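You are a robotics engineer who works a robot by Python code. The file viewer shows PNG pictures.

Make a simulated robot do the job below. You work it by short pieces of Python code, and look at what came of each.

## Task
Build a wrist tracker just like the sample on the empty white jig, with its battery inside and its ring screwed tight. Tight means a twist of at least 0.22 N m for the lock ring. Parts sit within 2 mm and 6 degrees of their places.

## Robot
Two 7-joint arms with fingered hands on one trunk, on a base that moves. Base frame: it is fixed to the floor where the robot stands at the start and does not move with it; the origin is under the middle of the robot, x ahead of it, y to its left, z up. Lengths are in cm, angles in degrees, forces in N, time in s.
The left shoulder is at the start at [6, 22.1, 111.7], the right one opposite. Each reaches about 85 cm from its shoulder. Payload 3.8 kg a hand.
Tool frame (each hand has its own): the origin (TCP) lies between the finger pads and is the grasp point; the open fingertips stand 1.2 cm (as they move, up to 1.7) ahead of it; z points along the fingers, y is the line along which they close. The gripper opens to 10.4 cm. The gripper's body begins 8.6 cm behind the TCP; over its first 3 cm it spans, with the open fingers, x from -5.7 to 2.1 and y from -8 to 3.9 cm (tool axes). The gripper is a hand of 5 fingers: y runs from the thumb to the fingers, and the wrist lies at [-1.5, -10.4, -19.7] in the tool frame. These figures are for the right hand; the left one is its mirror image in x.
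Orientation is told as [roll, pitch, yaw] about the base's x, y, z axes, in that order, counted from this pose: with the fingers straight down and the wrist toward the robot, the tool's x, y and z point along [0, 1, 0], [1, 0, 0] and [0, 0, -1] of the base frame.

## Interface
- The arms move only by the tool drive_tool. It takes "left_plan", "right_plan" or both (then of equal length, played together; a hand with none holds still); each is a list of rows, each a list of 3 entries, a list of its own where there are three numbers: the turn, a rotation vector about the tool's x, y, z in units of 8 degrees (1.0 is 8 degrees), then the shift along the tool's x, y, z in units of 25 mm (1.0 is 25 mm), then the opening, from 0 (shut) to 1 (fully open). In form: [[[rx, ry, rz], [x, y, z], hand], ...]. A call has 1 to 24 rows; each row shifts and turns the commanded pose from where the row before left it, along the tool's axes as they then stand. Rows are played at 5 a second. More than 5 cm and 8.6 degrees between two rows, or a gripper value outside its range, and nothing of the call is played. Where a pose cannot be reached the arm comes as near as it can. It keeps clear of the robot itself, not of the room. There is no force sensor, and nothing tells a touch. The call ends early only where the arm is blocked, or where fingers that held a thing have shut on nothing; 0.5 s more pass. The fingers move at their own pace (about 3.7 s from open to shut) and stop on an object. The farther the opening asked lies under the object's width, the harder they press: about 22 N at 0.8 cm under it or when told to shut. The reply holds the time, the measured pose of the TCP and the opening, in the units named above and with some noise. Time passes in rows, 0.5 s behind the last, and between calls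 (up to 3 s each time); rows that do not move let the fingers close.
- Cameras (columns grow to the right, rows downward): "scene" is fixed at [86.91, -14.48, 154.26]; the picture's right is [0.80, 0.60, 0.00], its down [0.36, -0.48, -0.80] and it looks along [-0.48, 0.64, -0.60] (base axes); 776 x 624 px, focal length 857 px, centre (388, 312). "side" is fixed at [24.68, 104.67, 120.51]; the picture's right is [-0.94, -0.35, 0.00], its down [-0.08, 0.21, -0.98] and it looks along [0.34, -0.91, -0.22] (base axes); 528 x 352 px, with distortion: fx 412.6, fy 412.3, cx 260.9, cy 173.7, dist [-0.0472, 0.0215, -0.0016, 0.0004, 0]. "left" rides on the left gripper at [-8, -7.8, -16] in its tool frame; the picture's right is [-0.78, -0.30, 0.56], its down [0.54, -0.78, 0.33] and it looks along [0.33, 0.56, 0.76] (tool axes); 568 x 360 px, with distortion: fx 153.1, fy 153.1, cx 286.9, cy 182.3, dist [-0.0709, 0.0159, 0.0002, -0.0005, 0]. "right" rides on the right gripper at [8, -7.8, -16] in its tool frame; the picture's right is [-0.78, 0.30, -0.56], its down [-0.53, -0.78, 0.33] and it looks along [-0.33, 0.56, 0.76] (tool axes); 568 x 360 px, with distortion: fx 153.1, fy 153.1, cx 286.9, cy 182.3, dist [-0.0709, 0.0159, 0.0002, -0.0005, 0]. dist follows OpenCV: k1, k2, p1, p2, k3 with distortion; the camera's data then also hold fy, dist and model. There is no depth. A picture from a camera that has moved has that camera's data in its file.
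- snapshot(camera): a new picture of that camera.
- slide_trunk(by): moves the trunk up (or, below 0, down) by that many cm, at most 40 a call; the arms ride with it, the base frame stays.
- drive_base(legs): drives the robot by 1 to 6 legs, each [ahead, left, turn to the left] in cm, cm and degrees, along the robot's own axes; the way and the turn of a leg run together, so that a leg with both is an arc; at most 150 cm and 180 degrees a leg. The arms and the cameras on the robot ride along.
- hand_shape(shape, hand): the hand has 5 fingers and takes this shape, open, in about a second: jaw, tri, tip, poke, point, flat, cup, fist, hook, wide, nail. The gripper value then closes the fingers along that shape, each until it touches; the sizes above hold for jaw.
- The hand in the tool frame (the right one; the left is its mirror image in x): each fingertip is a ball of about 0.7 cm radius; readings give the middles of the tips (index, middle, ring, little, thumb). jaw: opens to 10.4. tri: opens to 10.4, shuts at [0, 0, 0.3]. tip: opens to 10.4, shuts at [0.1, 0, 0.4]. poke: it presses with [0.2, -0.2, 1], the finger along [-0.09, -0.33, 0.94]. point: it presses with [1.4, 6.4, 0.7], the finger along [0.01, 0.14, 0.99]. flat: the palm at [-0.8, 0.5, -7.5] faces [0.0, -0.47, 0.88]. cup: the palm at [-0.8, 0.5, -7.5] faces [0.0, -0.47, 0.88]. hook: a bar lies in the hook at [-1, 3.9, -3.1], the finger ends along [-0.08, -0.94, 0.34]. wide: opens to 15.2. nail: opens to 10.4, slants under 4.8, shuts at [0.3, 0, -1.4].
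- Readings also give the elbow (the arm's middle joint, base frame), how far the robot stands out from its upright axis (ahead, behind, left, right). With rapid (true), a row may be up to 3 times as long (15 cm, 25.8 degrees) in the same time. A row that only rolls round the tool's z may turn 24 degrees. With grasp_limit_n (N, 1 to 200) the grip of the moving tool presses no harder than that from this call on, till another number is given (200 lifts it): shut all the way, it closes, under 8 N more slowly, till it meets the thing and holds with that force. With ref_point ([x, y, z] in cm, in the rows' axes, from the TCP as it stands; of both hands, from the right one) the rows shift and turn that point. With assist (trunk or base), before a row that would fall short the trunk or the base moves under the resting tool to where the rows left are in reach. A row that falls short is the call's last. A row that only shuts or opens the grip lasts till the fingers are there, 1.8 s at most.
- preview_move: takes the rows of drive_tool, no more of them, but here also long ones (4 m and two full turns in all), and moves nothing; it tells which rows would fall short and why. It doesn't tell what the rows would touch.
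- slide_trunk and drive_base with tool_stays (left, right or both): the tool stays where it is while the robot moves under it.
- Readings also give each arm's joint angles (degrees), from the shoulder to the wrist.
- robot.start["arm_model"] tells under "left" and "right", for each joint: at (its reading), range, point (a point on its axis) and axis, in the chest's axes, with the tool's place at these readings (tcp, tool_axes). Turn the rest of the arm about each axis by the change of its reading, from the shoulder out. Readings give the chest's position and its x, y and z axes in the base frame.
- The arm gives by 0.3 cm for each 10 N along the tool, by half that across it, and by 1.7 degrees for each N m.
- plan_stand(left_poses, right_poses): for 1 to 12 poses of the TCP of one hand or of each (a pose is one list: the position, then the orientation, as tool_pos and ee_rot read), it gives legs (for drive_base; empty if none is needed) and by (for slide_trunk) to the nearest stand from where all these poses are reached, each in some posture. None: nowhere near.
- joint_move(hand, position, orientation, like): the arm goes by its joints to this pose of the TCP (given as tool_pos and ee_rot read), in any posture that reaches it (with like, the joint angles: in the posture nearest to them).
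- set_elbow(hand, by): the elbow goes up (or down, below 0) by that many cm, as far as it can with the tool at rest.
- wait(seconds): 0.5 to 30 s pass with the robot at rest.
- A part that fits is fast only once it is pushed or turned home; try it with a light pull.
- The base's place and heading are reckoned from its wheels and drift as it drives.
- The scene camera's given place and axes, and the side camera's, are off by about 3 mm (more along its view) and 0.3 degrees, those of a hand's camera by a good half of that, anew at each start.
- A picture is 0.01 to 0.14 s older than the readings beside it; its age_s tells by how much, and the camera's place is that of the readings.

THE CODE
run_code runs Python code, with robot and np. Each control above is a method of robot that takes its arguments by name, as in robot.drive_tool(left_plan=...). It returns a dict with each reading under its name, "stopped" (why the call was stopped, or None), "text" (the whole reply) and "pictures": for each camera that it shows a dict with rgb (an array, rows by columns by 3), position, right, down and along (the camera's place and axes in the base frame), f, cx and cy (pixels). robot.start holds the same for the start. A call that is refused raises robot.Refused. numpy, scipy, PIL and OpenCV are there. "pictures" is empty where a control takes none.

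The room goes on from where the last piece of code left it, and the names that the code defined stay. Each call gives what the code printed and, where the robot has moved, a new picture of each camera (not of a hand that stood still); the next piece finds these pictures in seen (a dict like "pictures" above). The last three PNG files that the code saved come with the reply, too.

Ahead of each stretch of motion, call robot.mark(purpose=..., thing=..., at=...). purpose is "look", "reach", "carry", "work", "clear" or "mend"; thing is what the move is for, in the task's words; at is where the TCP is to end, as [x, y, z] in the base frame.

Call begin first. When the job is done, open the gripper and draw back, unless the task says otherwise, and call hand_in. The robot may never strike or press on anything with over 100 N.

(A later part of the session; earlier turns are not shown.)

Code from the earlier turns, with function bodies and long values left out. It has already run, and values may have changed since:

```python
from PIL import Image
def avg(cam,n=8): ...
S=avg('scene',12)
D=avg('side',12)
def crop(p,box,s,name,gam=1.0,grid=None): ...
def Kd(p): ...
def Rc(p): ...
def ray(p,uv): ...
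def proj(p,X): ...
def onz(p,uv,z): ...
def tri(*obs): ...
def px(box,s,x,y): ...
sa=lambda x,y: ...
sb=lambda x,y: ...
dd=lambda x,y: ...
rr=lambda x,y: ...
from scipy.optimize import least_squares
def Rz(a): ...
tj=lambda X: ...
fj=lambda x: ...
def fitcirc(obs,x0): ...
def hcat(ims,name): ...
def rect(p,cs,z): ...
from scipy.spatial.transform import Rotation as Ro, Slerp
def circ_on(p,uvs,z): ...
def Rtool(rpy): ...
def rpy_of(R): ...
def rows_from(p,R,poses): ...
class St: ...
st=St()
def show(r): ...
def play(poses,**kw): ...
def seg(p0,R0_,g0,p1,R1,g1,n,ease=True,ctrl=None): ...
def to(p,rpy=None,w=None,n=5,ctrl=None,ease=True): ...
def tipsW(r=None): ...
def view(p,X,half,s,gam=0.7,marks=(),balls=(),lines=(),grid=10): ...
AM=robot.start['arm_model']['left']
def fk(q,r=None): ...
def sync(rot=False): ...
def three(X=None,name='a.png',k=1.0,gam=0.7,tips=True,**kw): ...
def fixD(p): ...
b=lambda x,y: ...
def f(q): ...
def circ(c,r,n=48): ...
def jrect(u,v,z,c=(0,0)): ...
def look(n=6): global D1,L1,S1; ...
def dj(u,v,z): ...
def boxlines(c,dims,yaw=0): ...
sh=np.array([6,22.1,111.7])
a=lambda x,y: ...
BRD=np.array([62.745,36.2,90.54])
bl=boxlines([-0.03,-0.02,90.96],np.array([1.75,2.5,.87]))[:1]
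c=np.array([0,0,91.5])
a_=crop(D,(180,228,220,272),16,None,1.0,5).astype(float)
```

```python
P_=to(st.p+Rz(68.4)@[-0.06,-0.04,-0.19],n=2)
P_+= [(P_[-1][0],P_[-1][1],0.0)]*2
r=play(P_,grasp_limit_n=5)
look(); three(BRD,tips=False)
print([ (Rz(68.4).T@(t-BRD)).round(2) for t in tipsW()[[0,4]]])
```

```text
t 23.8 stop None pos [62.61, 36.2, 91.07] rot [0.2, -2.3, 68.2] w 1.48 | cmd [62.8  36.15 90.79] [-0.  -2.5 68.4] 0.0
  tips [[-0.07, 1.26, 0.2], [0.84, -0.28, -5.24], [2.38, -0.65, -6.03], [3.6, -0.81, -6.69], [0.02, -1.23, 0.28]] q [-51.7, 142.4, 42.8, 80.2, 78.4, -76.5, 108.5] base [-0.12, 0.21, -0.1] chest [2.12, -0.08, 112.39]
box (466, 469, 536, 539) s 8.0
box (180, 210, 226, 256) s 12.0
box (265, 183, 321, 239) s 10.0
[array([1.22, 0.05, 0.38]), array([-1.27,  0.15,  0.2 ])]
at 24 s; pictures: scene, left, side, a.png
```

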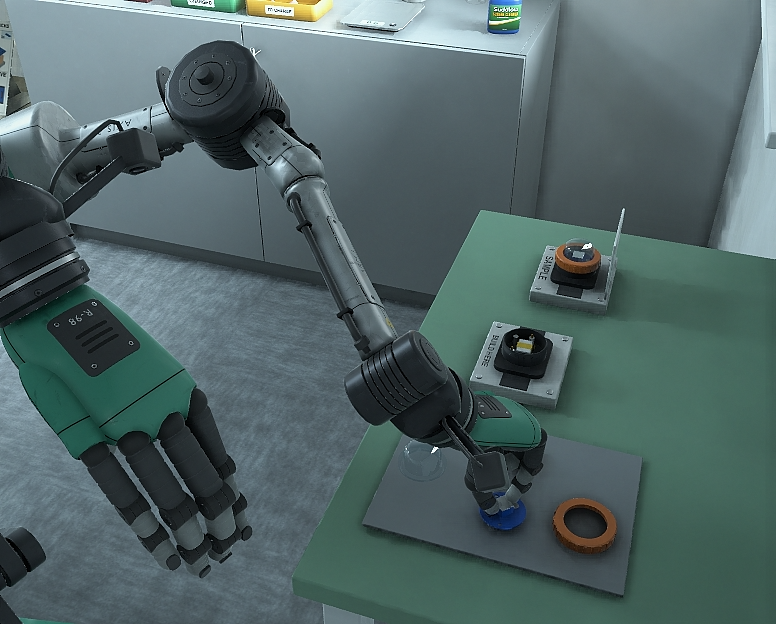

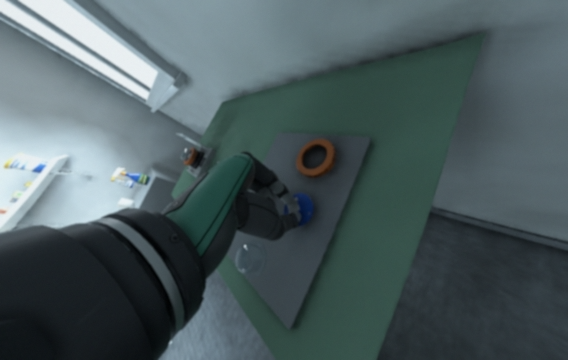

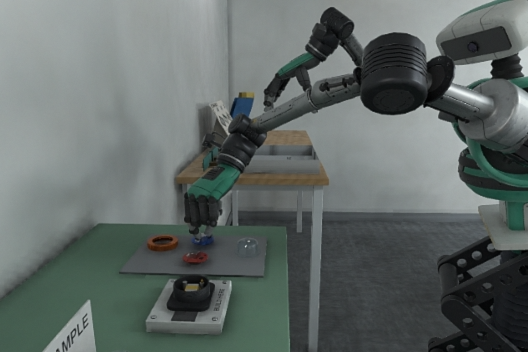

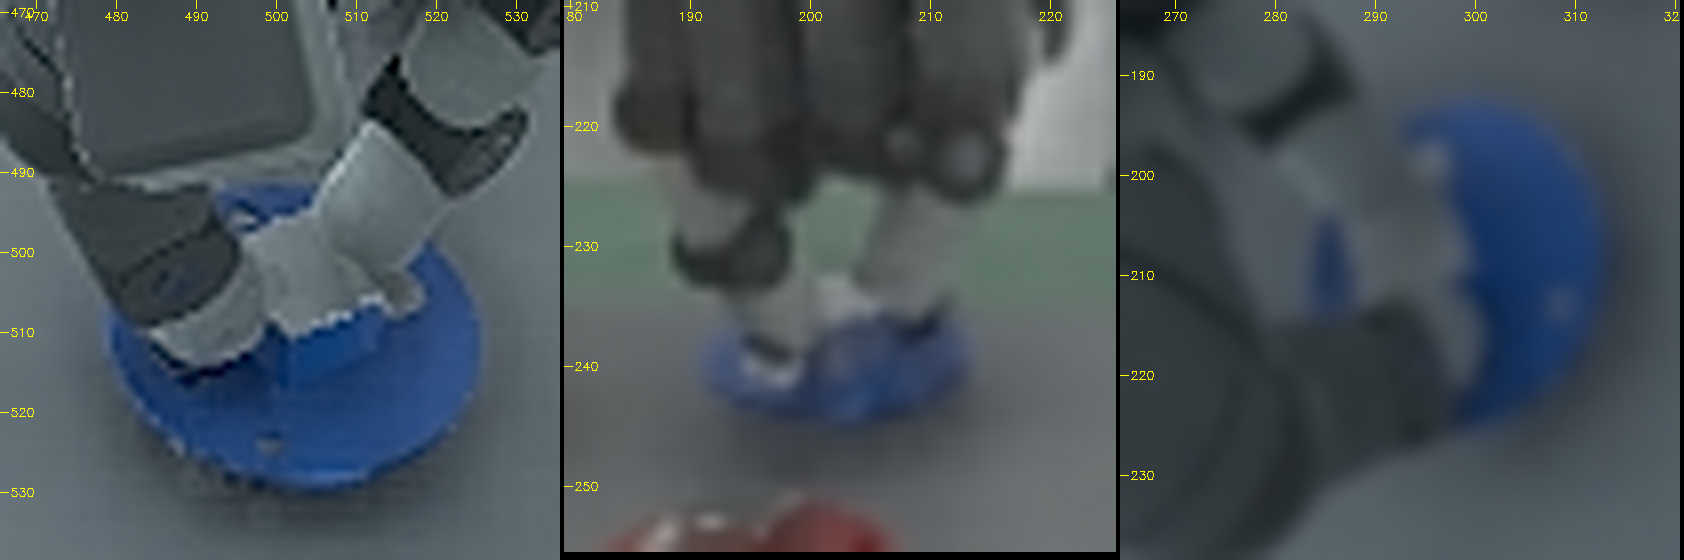

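```python
robot.mark(purpose='mend',thing='blue board',at=list(st.p+[0,0,-0.25]))
P_=[(st.p,st.R,2.2/10.4)]+seg(st.p,st.R,2.2/10.4,st.p+Rz(68.4)@[0.1,-0.1,-0.24],st.R,2.2/10.4,2)
P_+=[P_[-1]]
r=play(P_)
look(); three(BRD)
print([ (Rz(68.4).T@(t-BRD)).round(2) for t in tipsW()[[0,4]]])
```

```text
t 25.7 stop None pos [62.79, 36.26, 90.87] rot [0.0, -2.3, 68.1] w 2.09 | cmd [62.92 36.21 90.55] [-0.  -2.5 68.4] 2.2
  tips [[-0.04, 1.62, 0.32], [0.88, -0.26, -4.97], [2.52, -0.69, -5.67], [3.62, -0.74, -6.32], [-0.09, -1.59, 0.17]] q [-52.1, 142.7, 42.9, 79.5, 78.5, -76.3, 108.3] base [-0.12, 0.21, -0.1] chest [2.09, -0.09, 112.4]
box (466, 469, 536, 539) s 8.0
box (180, 210, 226, 256) s 12.0
box (263, 184, 319, 240) s 10.0
[array([ 1.7 , -0.07,  0.08]), array([-1.51, -0.1 ,  0.1 ])]
at 26 s; pictures: scene, left, side, a.png
```

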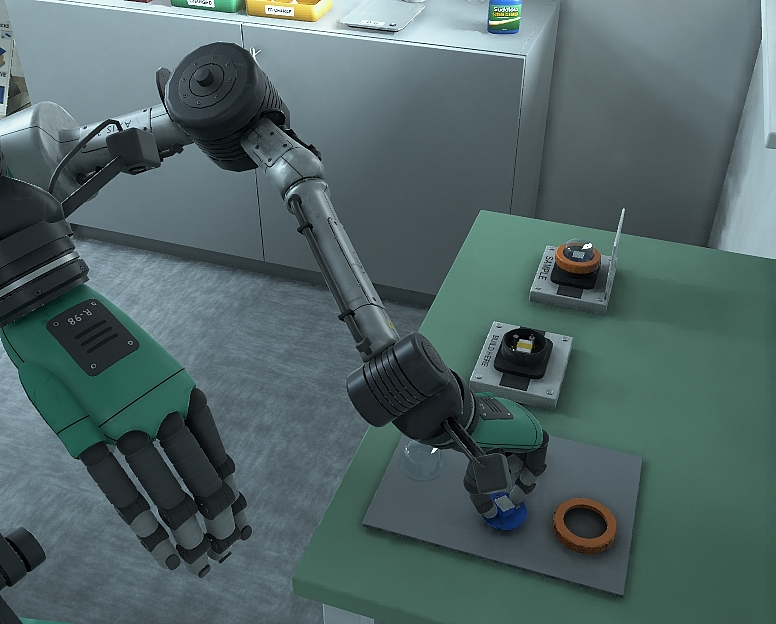

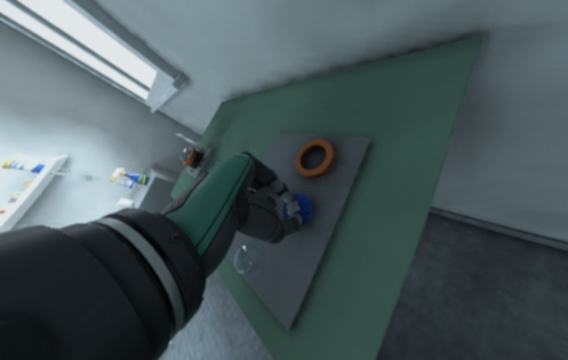

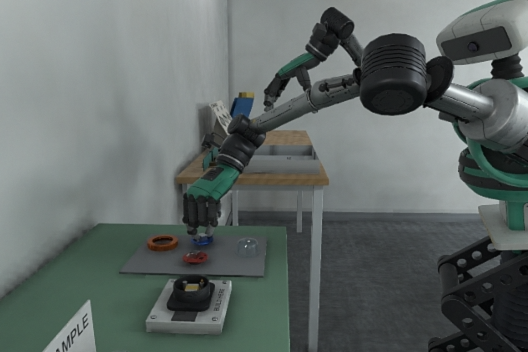

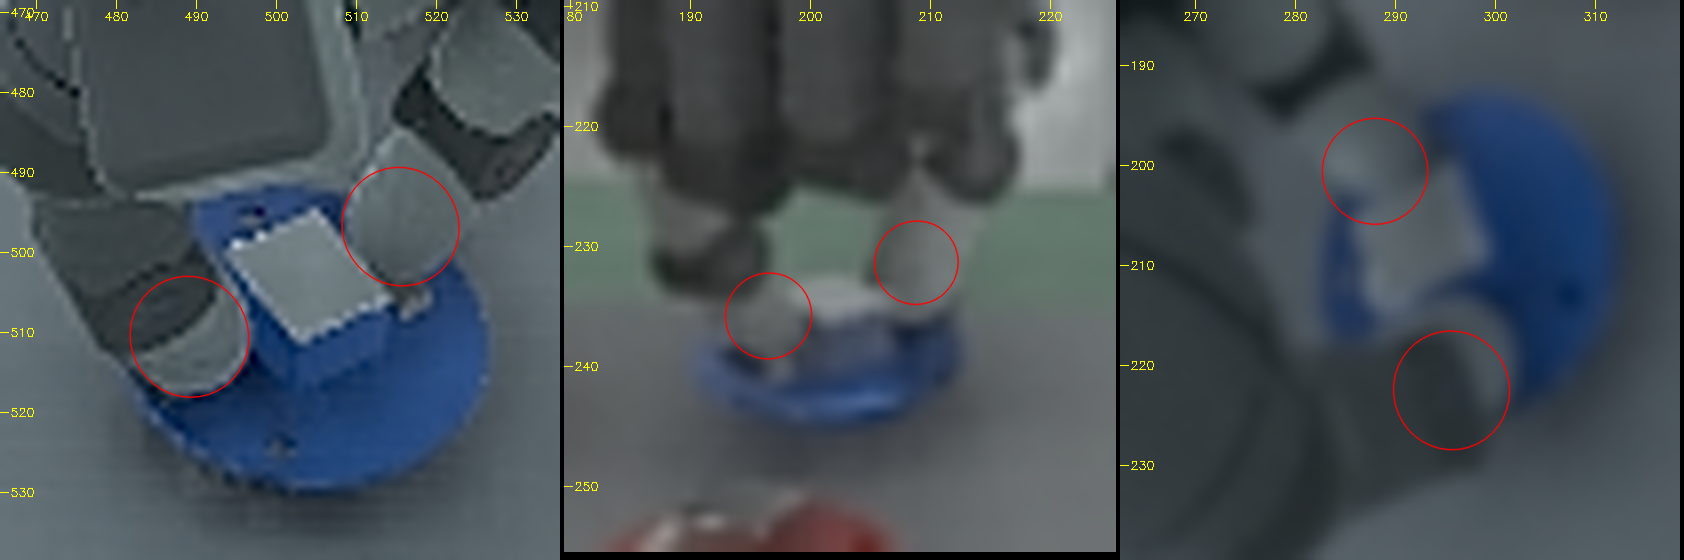

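```python
robot.mark(purpose='carry',thing='blue board',at=[53.07,57.7,93.1])
P_=[(st.p,st.R,0.0)]*3+seg(st.p,st.R,0,st.p+[0,0,1.1],st.R,0,3)
r=play(P_,grasp_limit_n=5)
look(); three(BRD+[0,0,.7],tips=False)
print([ (Rz(68.4).T@(t-BRD)).round(2) for t in tipsW()[[0,4]]])
```

```text
t 27.4 stop None pos [62.96, 36.34, 91.76] rot [0.2, -2.4, 68.0] w 1.71 | cmd [62.92 36.21 91.65] [-0.  -2.5 68.4] 0.0
  tips [[-0.12, 1.27, 0.27], [0.85, -0.37, -5.43], [2.47, -0.61, -6.22], [3.58, -0.73, -6.79], [-0.13, -1.29, 0.2]] q [-51.2, 142.7, 43.2, 79.1, 79.0, -77.0, 107.2] base [-0.12, 0.21, -0.1] chest [2.14, -0.07, 112.39]
box (466, 464, 536, 534) s 8.0
box (180, 207, 226, 253) s 12.0
box (264, 186, 320, 242) s 10.0
[array([ 1.49, -0.28,  1.  ]), array([-1.07, -0.27,  0.97])]
at 28 s; pictures: scene, left, side, a.png
```

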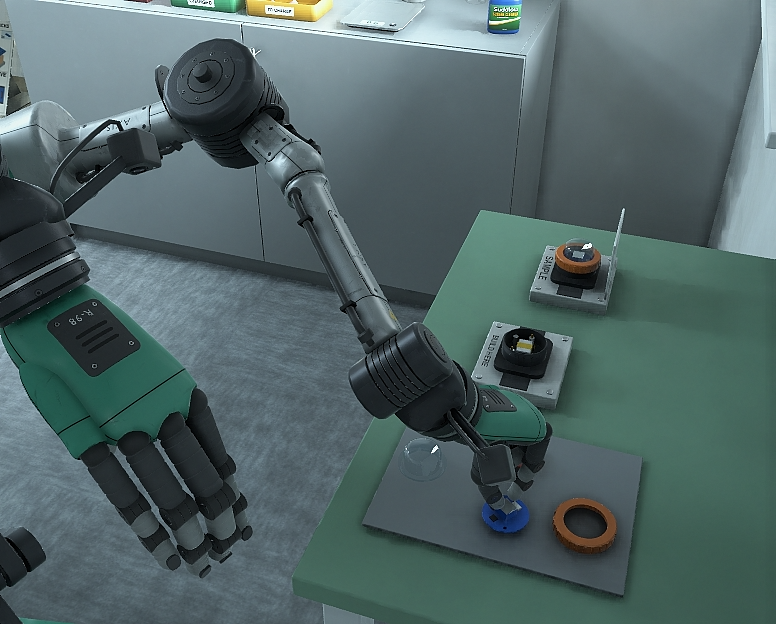

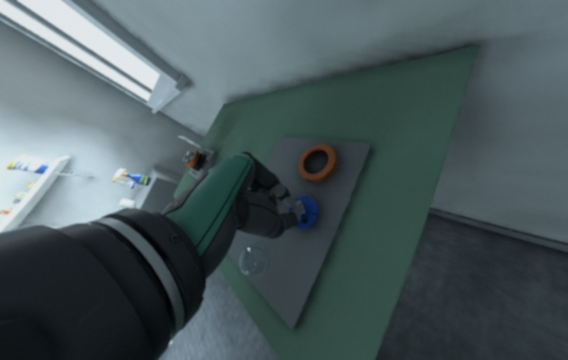

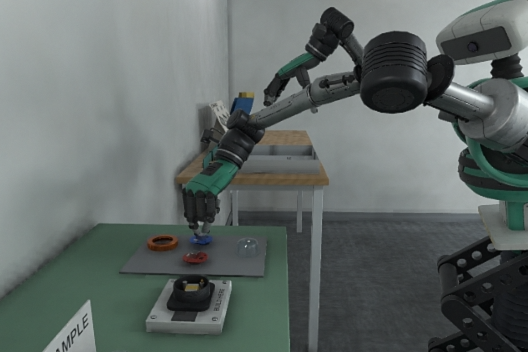

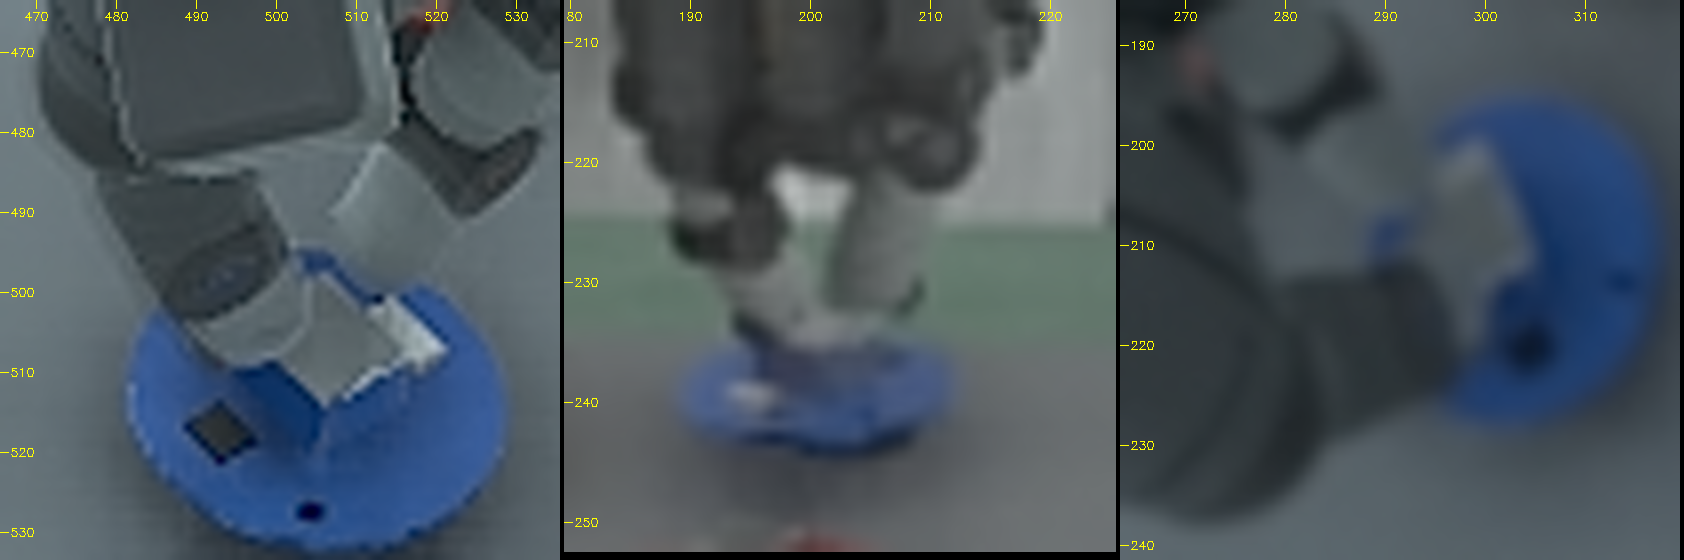

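```python
rng=np.array(AM['range'])
def ik(p,R,q0,w=0.01):
    mid=rng.mean(1); half=(rng[:,1]-rng[:,0])/2
    def f(q):
        pp,RR=fk(q); return np.r_[pp-p,np.degrees(Ro.from_matrix(RR.T@R).as_rotvec())*.3,w*((q-mid)/half)**3]
    s=least_squares(f,np.clip(q0,rng[:,0]+1,rng[:,1]-1),bounds=(rng[:,0],rng[:,1])); return s.x.round(0),np.abs(s.fun[:6]).max().round(2)
for th in (15,20,25):
    print(th,ik(np.array([53,57.7,93]),Rtool([th,0,-72.6]),[0,80,10,60,120,-60,-60]),ik(np.array([63.3,36.2,91]),Rtool([th,0,-21.8]),[0,80,10,60,120,-60,-30]))
crop(S1,(474,486,534,538),17,'a.png',0.7,5)
crop(D1,(185,222,218,252),24,'b.png',0.6,5);
```

```text
15 (array([  81.,   67.,  -53.,   41.,  109.,  -92., -104.]), np.float64(0.0)) (array([ 77.,  63., -62.,  89.,  65., -60.,  -1.]), np.float64(0.0))
20 (array([  69.,   71.,  -40.,   50.,  109.,  -87., -104.]), np.float64(0.0)) (array([ 77.,  63., -62.,  92.,  58., -61.,   2.]), np.float64(0.0))
25 (array([  54.,   73.,  -24.,   57.,  108.,  -83., -104.]), np.float64(0.0)) (array([ 76.,  63., -63.,  95.,  52., -62.,   4.]), np.float64(0.0))
at 28 s; pictures: a.png, b.png
```

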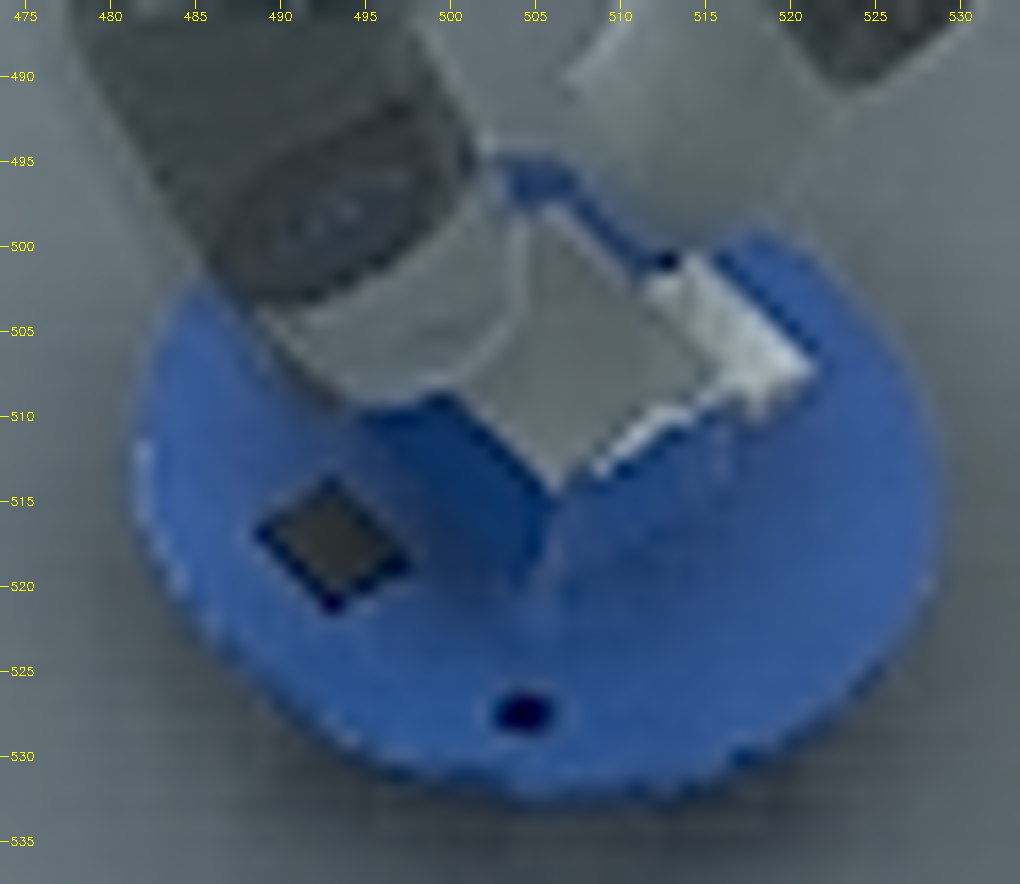

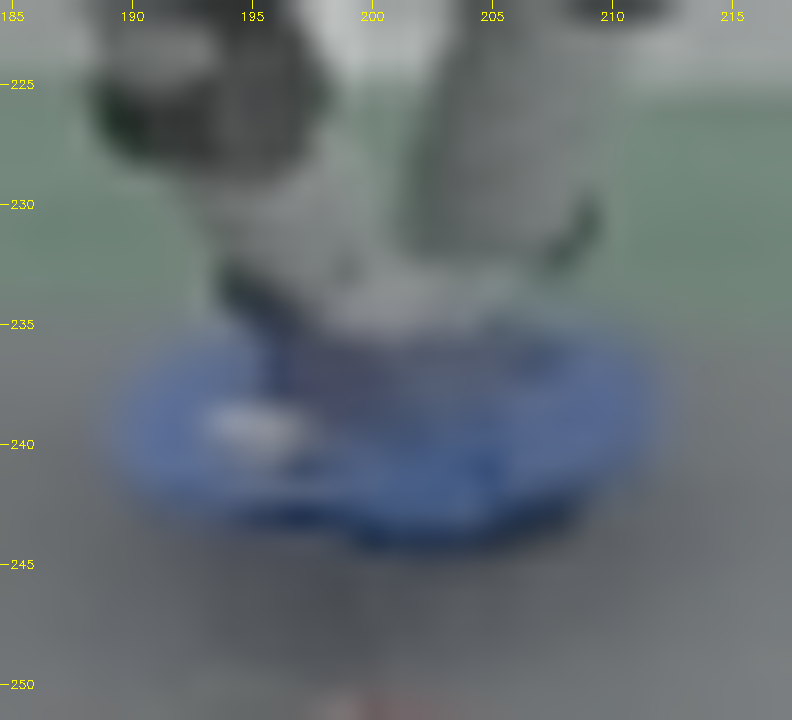

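```python
a=lambda x,y:px((474,486),17,x,y)
cc,e=circ_on(S1,[a(*c) for c in [(132,480),(150,350),(200,270),(530,152),(770,228),(890,345),(942,500),(915,615),(800,735),(600,790),(400,760),(250,665),(175,580)]],89.7); print(cc,e)
H=onz(S1,a(523,712),89.7)[:2]-cc[:2]; print(np.hypot(*H),np.degrees(np.arctan2(H[1],H[0])))
H=onz(S1,a(335,547),89.7)[:2]-cc[:2]; print(np.hypot(*H),np.degrees(np.arctan2(H[1],H[0])))
BRD=np.array([cc[0],cc[1],90.54])
def tcp_for(tip,rpy,off=(-0.07,0,0.35)): return np.array(tip)-Rtool(rpy)@np.array(off)
rp=[20,-1,-20]
robot.mark(purpose='mend',thing='blue board',at=list(tcp_for(BRD+[0,0,-0.1],rp)))
tg=tcp_for(BRD+[0,0,0.9],rp)
P_=to(tg,rp,2.7,n=16,ctrl=[st.p+[0,0,1.8],tg+[0,0,1.8]]); P_=[(p,R,2.7/10.4) for p,R,g in P_]
r=play(P_)
look(); three(BRD)
print([ (Rz(-20).T@(t-BRD)).round(2) for t in tipsW()[[0,4]]])
```

```text
[63.29  36.164  2.288] 0.03
1.7822691005031528 -62.12799596958779
1.3418631730162884 -116.92317037990016
t 31.5 stop None pos [63.22, 36.27, 91.82] rot [20.0, -1.0, -20.1] w 2.5 | cmd [63.27 36.12 91.79] [ 20.  -1. -20.] 2.7
  tips [[0.03, 2.0, 0.35], [0.95, -0.4, -4.68], [2.52, -0.77, -5.53], [3.55, -0.83, -6.23], [0.01, -2.0, 0.29]] q [-41.1, 125.2, 35.6, 93.1, 78.3, -35.1, 19.0] base [-0.12, 0.21, -0.1] chest [2.13, -0.06, 112.39]
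box (470, 471, 540, 541) s 8.0
box (178, 210, 224, 256) s 12.0
box (270, 181, 326, 237) s 10.0
[array([1.9 , 0.22, 1.  ]), array([-2.1 ,  0.19,  0.98])]
at 31 s; pictures: scene, left, side, a.png
```

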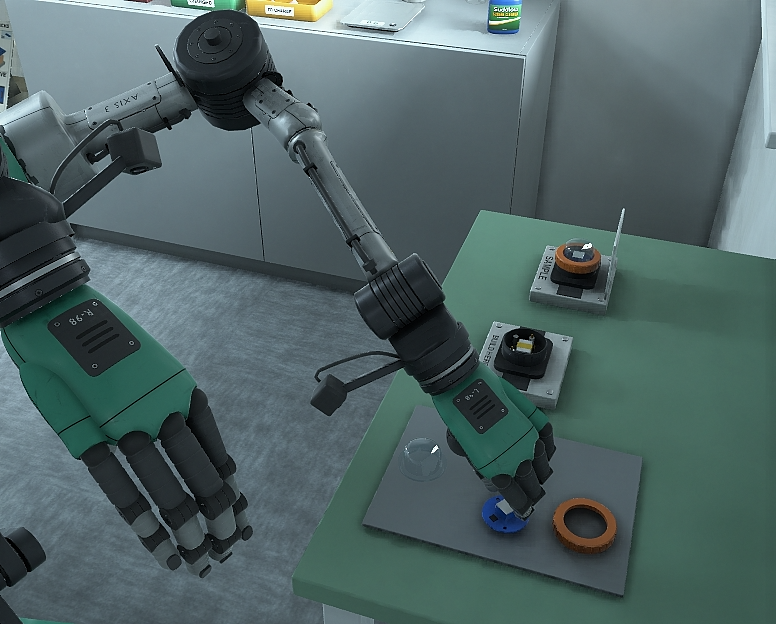

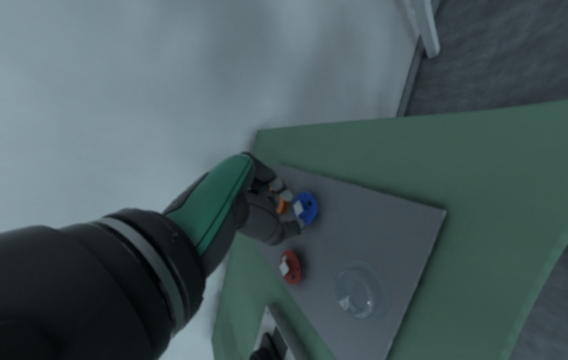

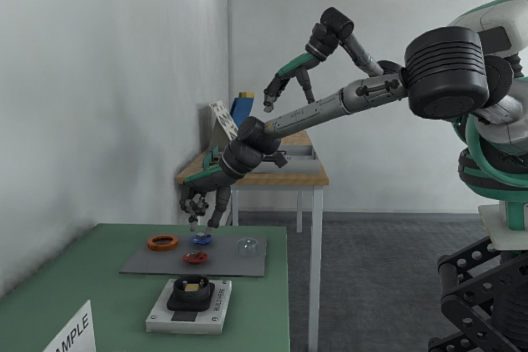

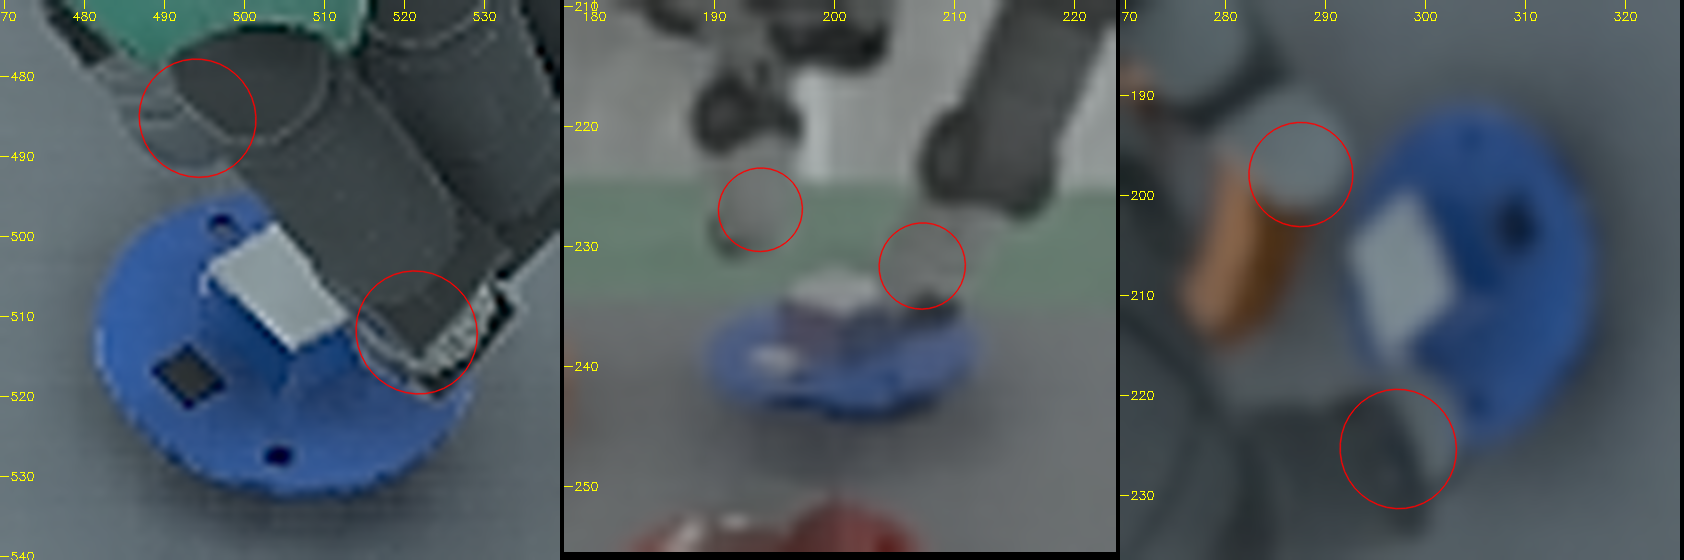

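```python
r=play(to(st.p+Rz(-20)@[0.08,-0.08,-1.14],[20,-1,-19.5],n=4))
look(); three(BRD)
print([ (Rz(-20).T@(t-BRD)).round(2) for t in tipsW()[[0,4]]])
```

```text
t 32.5 stop None pos [63.32, 36.17, 90.79] rot [20.0, -1.0, -19.5] w 2.5 | cmd [63.31 36.01 90.65] [ 20.   -1.  -19.5] 2.7
  tips [[0.03, 2.0, 0.35], [0.95, -0.4, -4.68], [2.52, -0.77, -5.53], [3.55, -0.83, -6.23], [0.01, -2.0, 0.29]] q [-42.4, 125.8, 35.3, 92.7, 76.7, -34.3, 21.3] base [-0.12, 0.21, -0.1] chest [2.13, -0.07, 112.39]
box (470, 471, 540, 541) s 8.0
box (178, 210, 224, 256) s 12.0
box (263, 181, 319, 237) s 10.0
[array([ 2.03,  0.18, -0.03]), array([-1.97,  0.11, -0.05])]
at 33 s; pictures: scene, left, side, a.png
```

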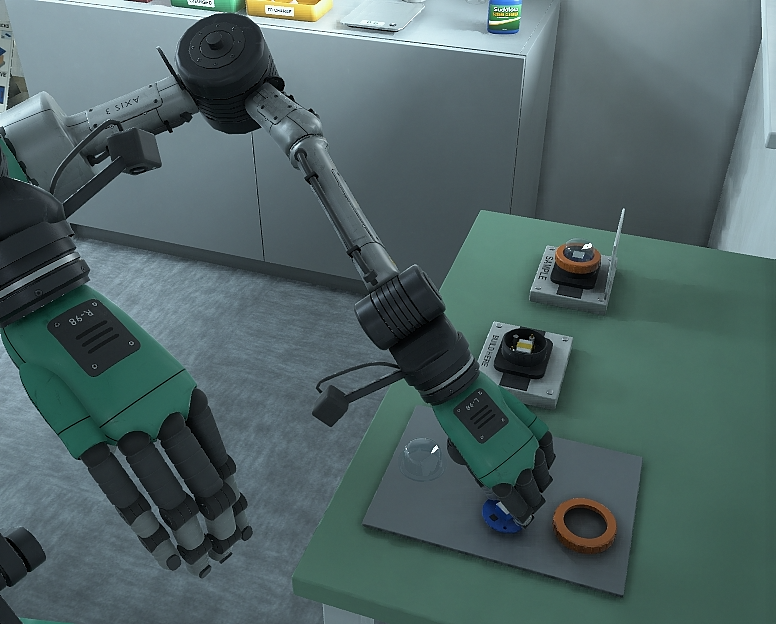

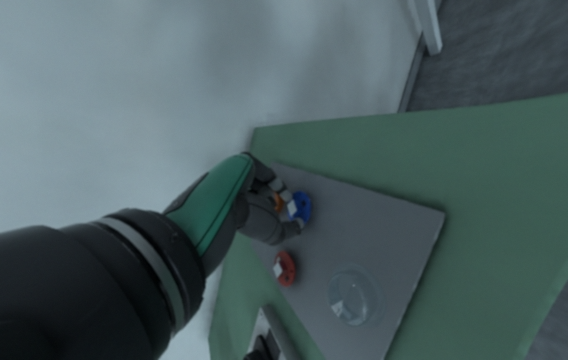

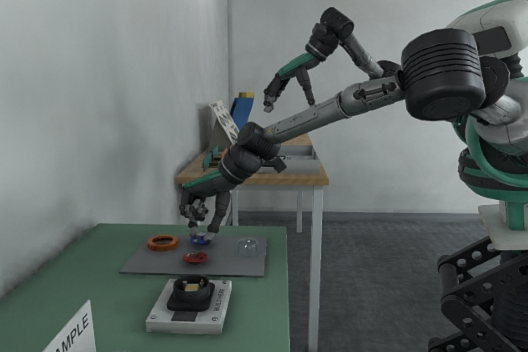

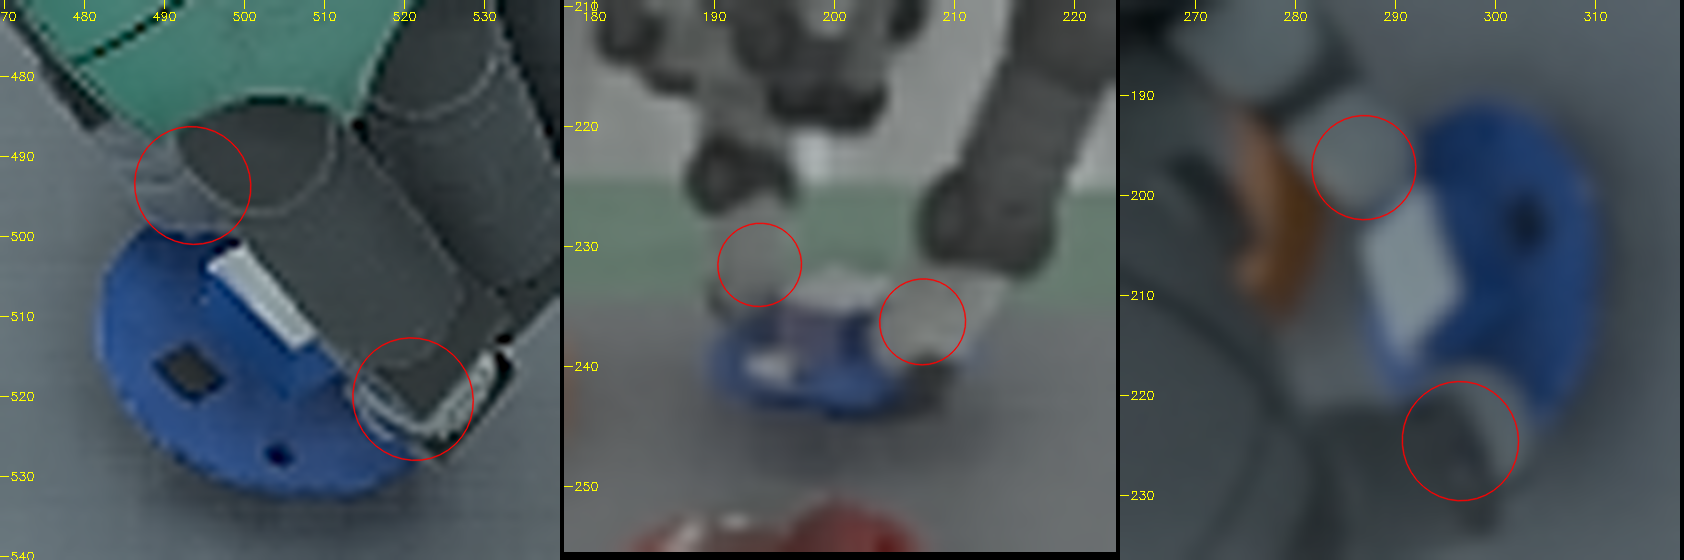

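```python
P_=to(st.p+Rz(-20)@[0.03,-0.12,0.0],n=1)
P_+= [(P_[-1][0],P_[-1][1],0.0)]*10
r=play(P_,grasp_limit_n=6)
look(); three(BRD,tips=False)
print([ (Rz(-20).T@(t-BRD)).round(2) for t in tipsW()[[0,4]]])
```

```text
t 35.2 stop None pos [63.18, 36.07, 90.82] rot [20.0, -1.1, -19.5] w 1.59 | cmd [63.3  35.89 90.65] [ 20.   -1.  -19.5] 0.0
  tips [[-0.04, 1.34, 0.24], [0.75, -0.13, -5.93], [2.52, -0.37, -6.7], [3.64, -0.43, -7.14], [0.01, -1.45, 0.2]] q [-42.2, 125.9, 35.3, 93.1, 76.4, -34.4, 21.8] base [-0.12, 0.21, -0.1] chest [2.12, -0.08, 112.39]
box (470, 471, 540, 541) s 8.0
box (178, 210, 224, 256) s 12.0
box (263, 183, 319, 239) s 10.0
[array([ 1.27, -0.07,  0.07]), array([-1.52, -0.06,  0.07])]
at 35 s; pictures: scene, left, side, a.png
```

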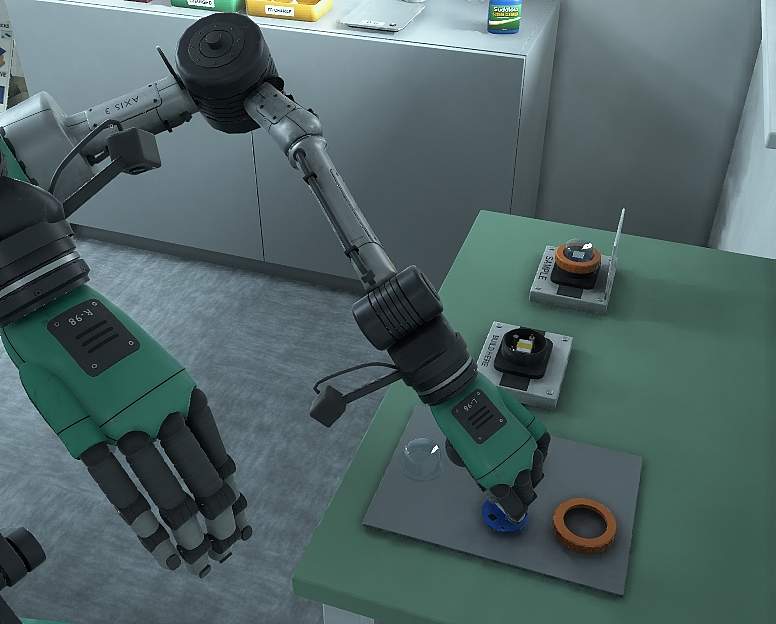

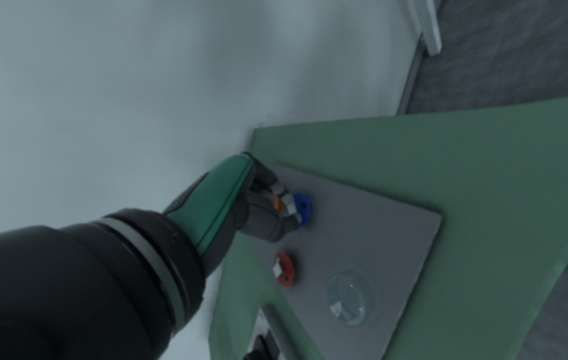

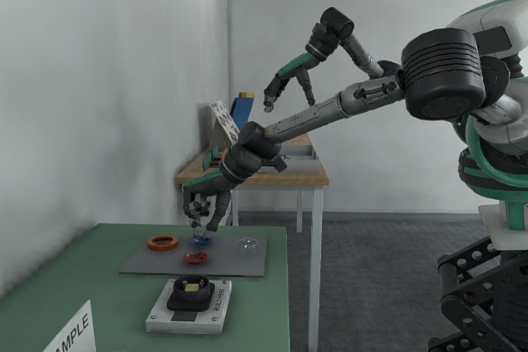

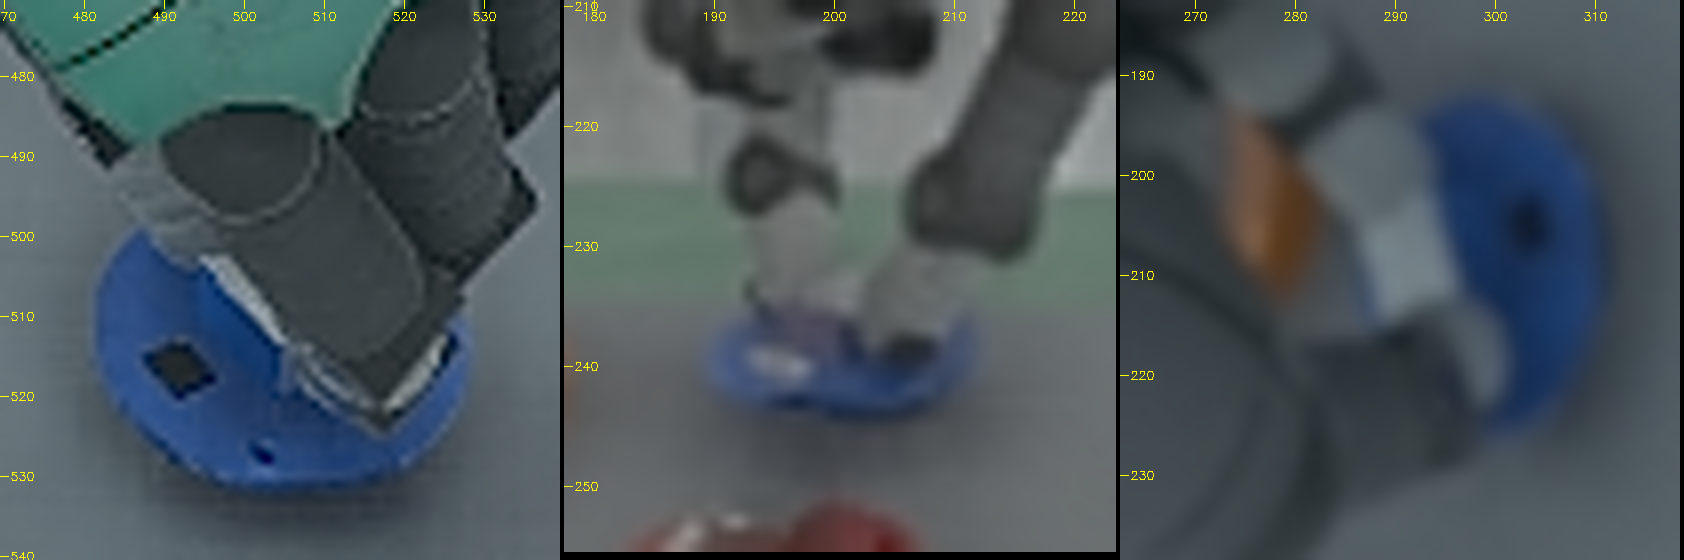

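```python
robot.mark(purpose='carry',thing='blue board',at=[53.0,57.7,93.0])
r=play(to(st.p+[0,0,1.5],n=4))
look(); three(BRD+[0,0,1.2],tips=False)
```

```text
t 36.4 stop None pos [63.18, 35.97, 92.21] rot [19.9, -1.0, -19.3] w 1.48 | cmd [63.3  35.89 92.15] [ 20.   -1.  -19.5] 0.0
  tips [[-0.09, 1.32, 0.36], [0.71, -0.43, -5.51], [2.44, -0.63, -6.32], [3.69, -0.61, -6.74], [0.0, -1.51, 0.25]] q [-40.5, 125.6, 35.7, 93.3, 78.5, -36.0, 19.8] base [-0.12, 0.21, -0.1] chest [2.14, -0.07, 112.39]
box (471, 463, 541, 533) s 8.0
box (177, 204, 223, 250) s 12.0
box (265, 182, 321, 238) s 10.0
at 36 s; pictures: scene, left, side, a.png
```

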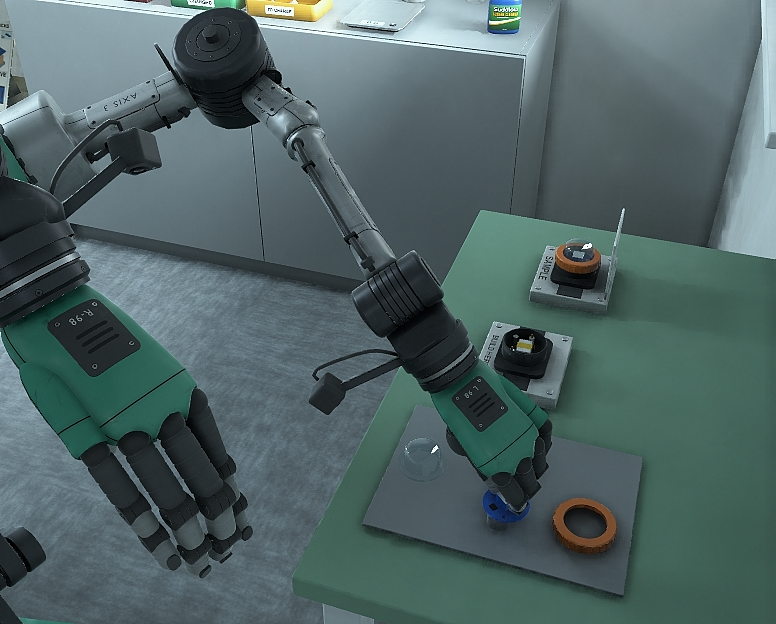

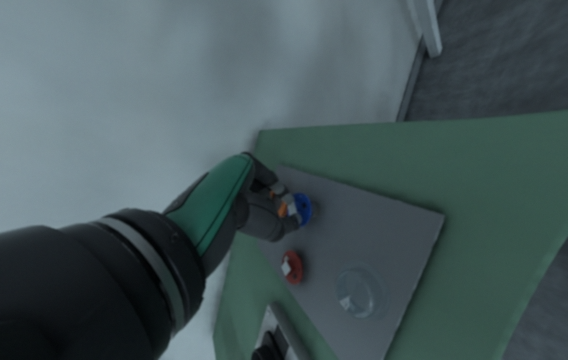

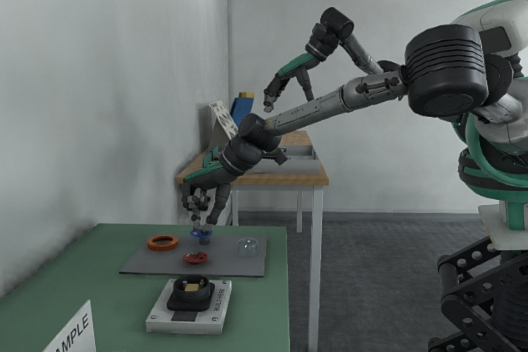

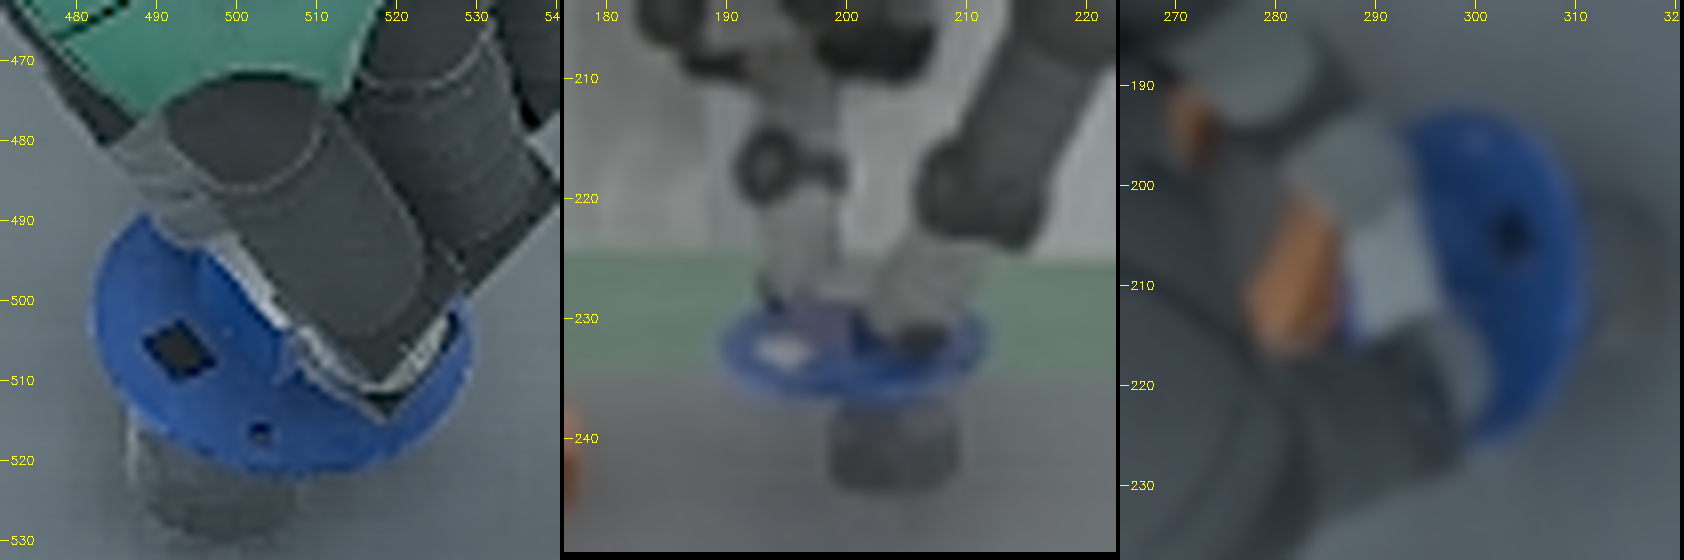

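```python
CASE=np.array([53.075,57.705,92.22])
rp=[20,-1,-71]
tg=tcp_for([CASE[0]+0.03,CASE[1]-0.1,93.8],rp)
P_=to(tg,rp,None,n=16,ctrl=[st.p+[-1,3,3],tg+[1,-2.5,2]])
t=robot.preview_move(left_plan=rows_from(st.p,st.R,P_))['text']; print(t)
if t.startswith('every'):
    r=play(P_)
    look(); X=CASE+[0,0,.5]
    Image.fromarray(view(S1,X,30,17,0.55,grid=5)).save('a.png')
    Image.fromarray(view(D1,X,22,22,0.55,grid=5)).save('b.png')
    Image.fromarray(view(L1,X,28,18,0.55,grid=5)).save('c.png')
```

```text
every row is in reach
left fingertips at the last pose, as now bent (base frame): [[53.4, 56.4, 93.8], [51.8, 57.8, 99.6], [53.0, 58.4, 100.9], [53.8, 58.8, 101.8], [52.6, 59.1, 93.9]]
t 40.0 stop None pos [52.88, 57.68, 94.36] rot [20.3, -1.0, -71.2] w 1.4 | cmd [53.05 57.59 94.15] [ 20.  -1. -71.] 0.0
  tips [[-0.09, 1.32, 0.36], [0.78, -0.39, -5.3], [2.53, -0.61, -6.08], [3.69, -0.61, -6.74], [0.0, -1.51, 0.25]] q [-50.0, 106.4, 48.7, 51.9, 145.6, -74.6, -110.6] base [-0.12, 0.21, -0.1] chest [2.13, -0.05, 112.39]
box (495, 307, 555, 367) s 17
box (169, 257, 213, 301) s 22
box (270, 183, 326, 239) s 18
at 40 s; pictures: scene, left, side, a.png, b.png, c.png
```

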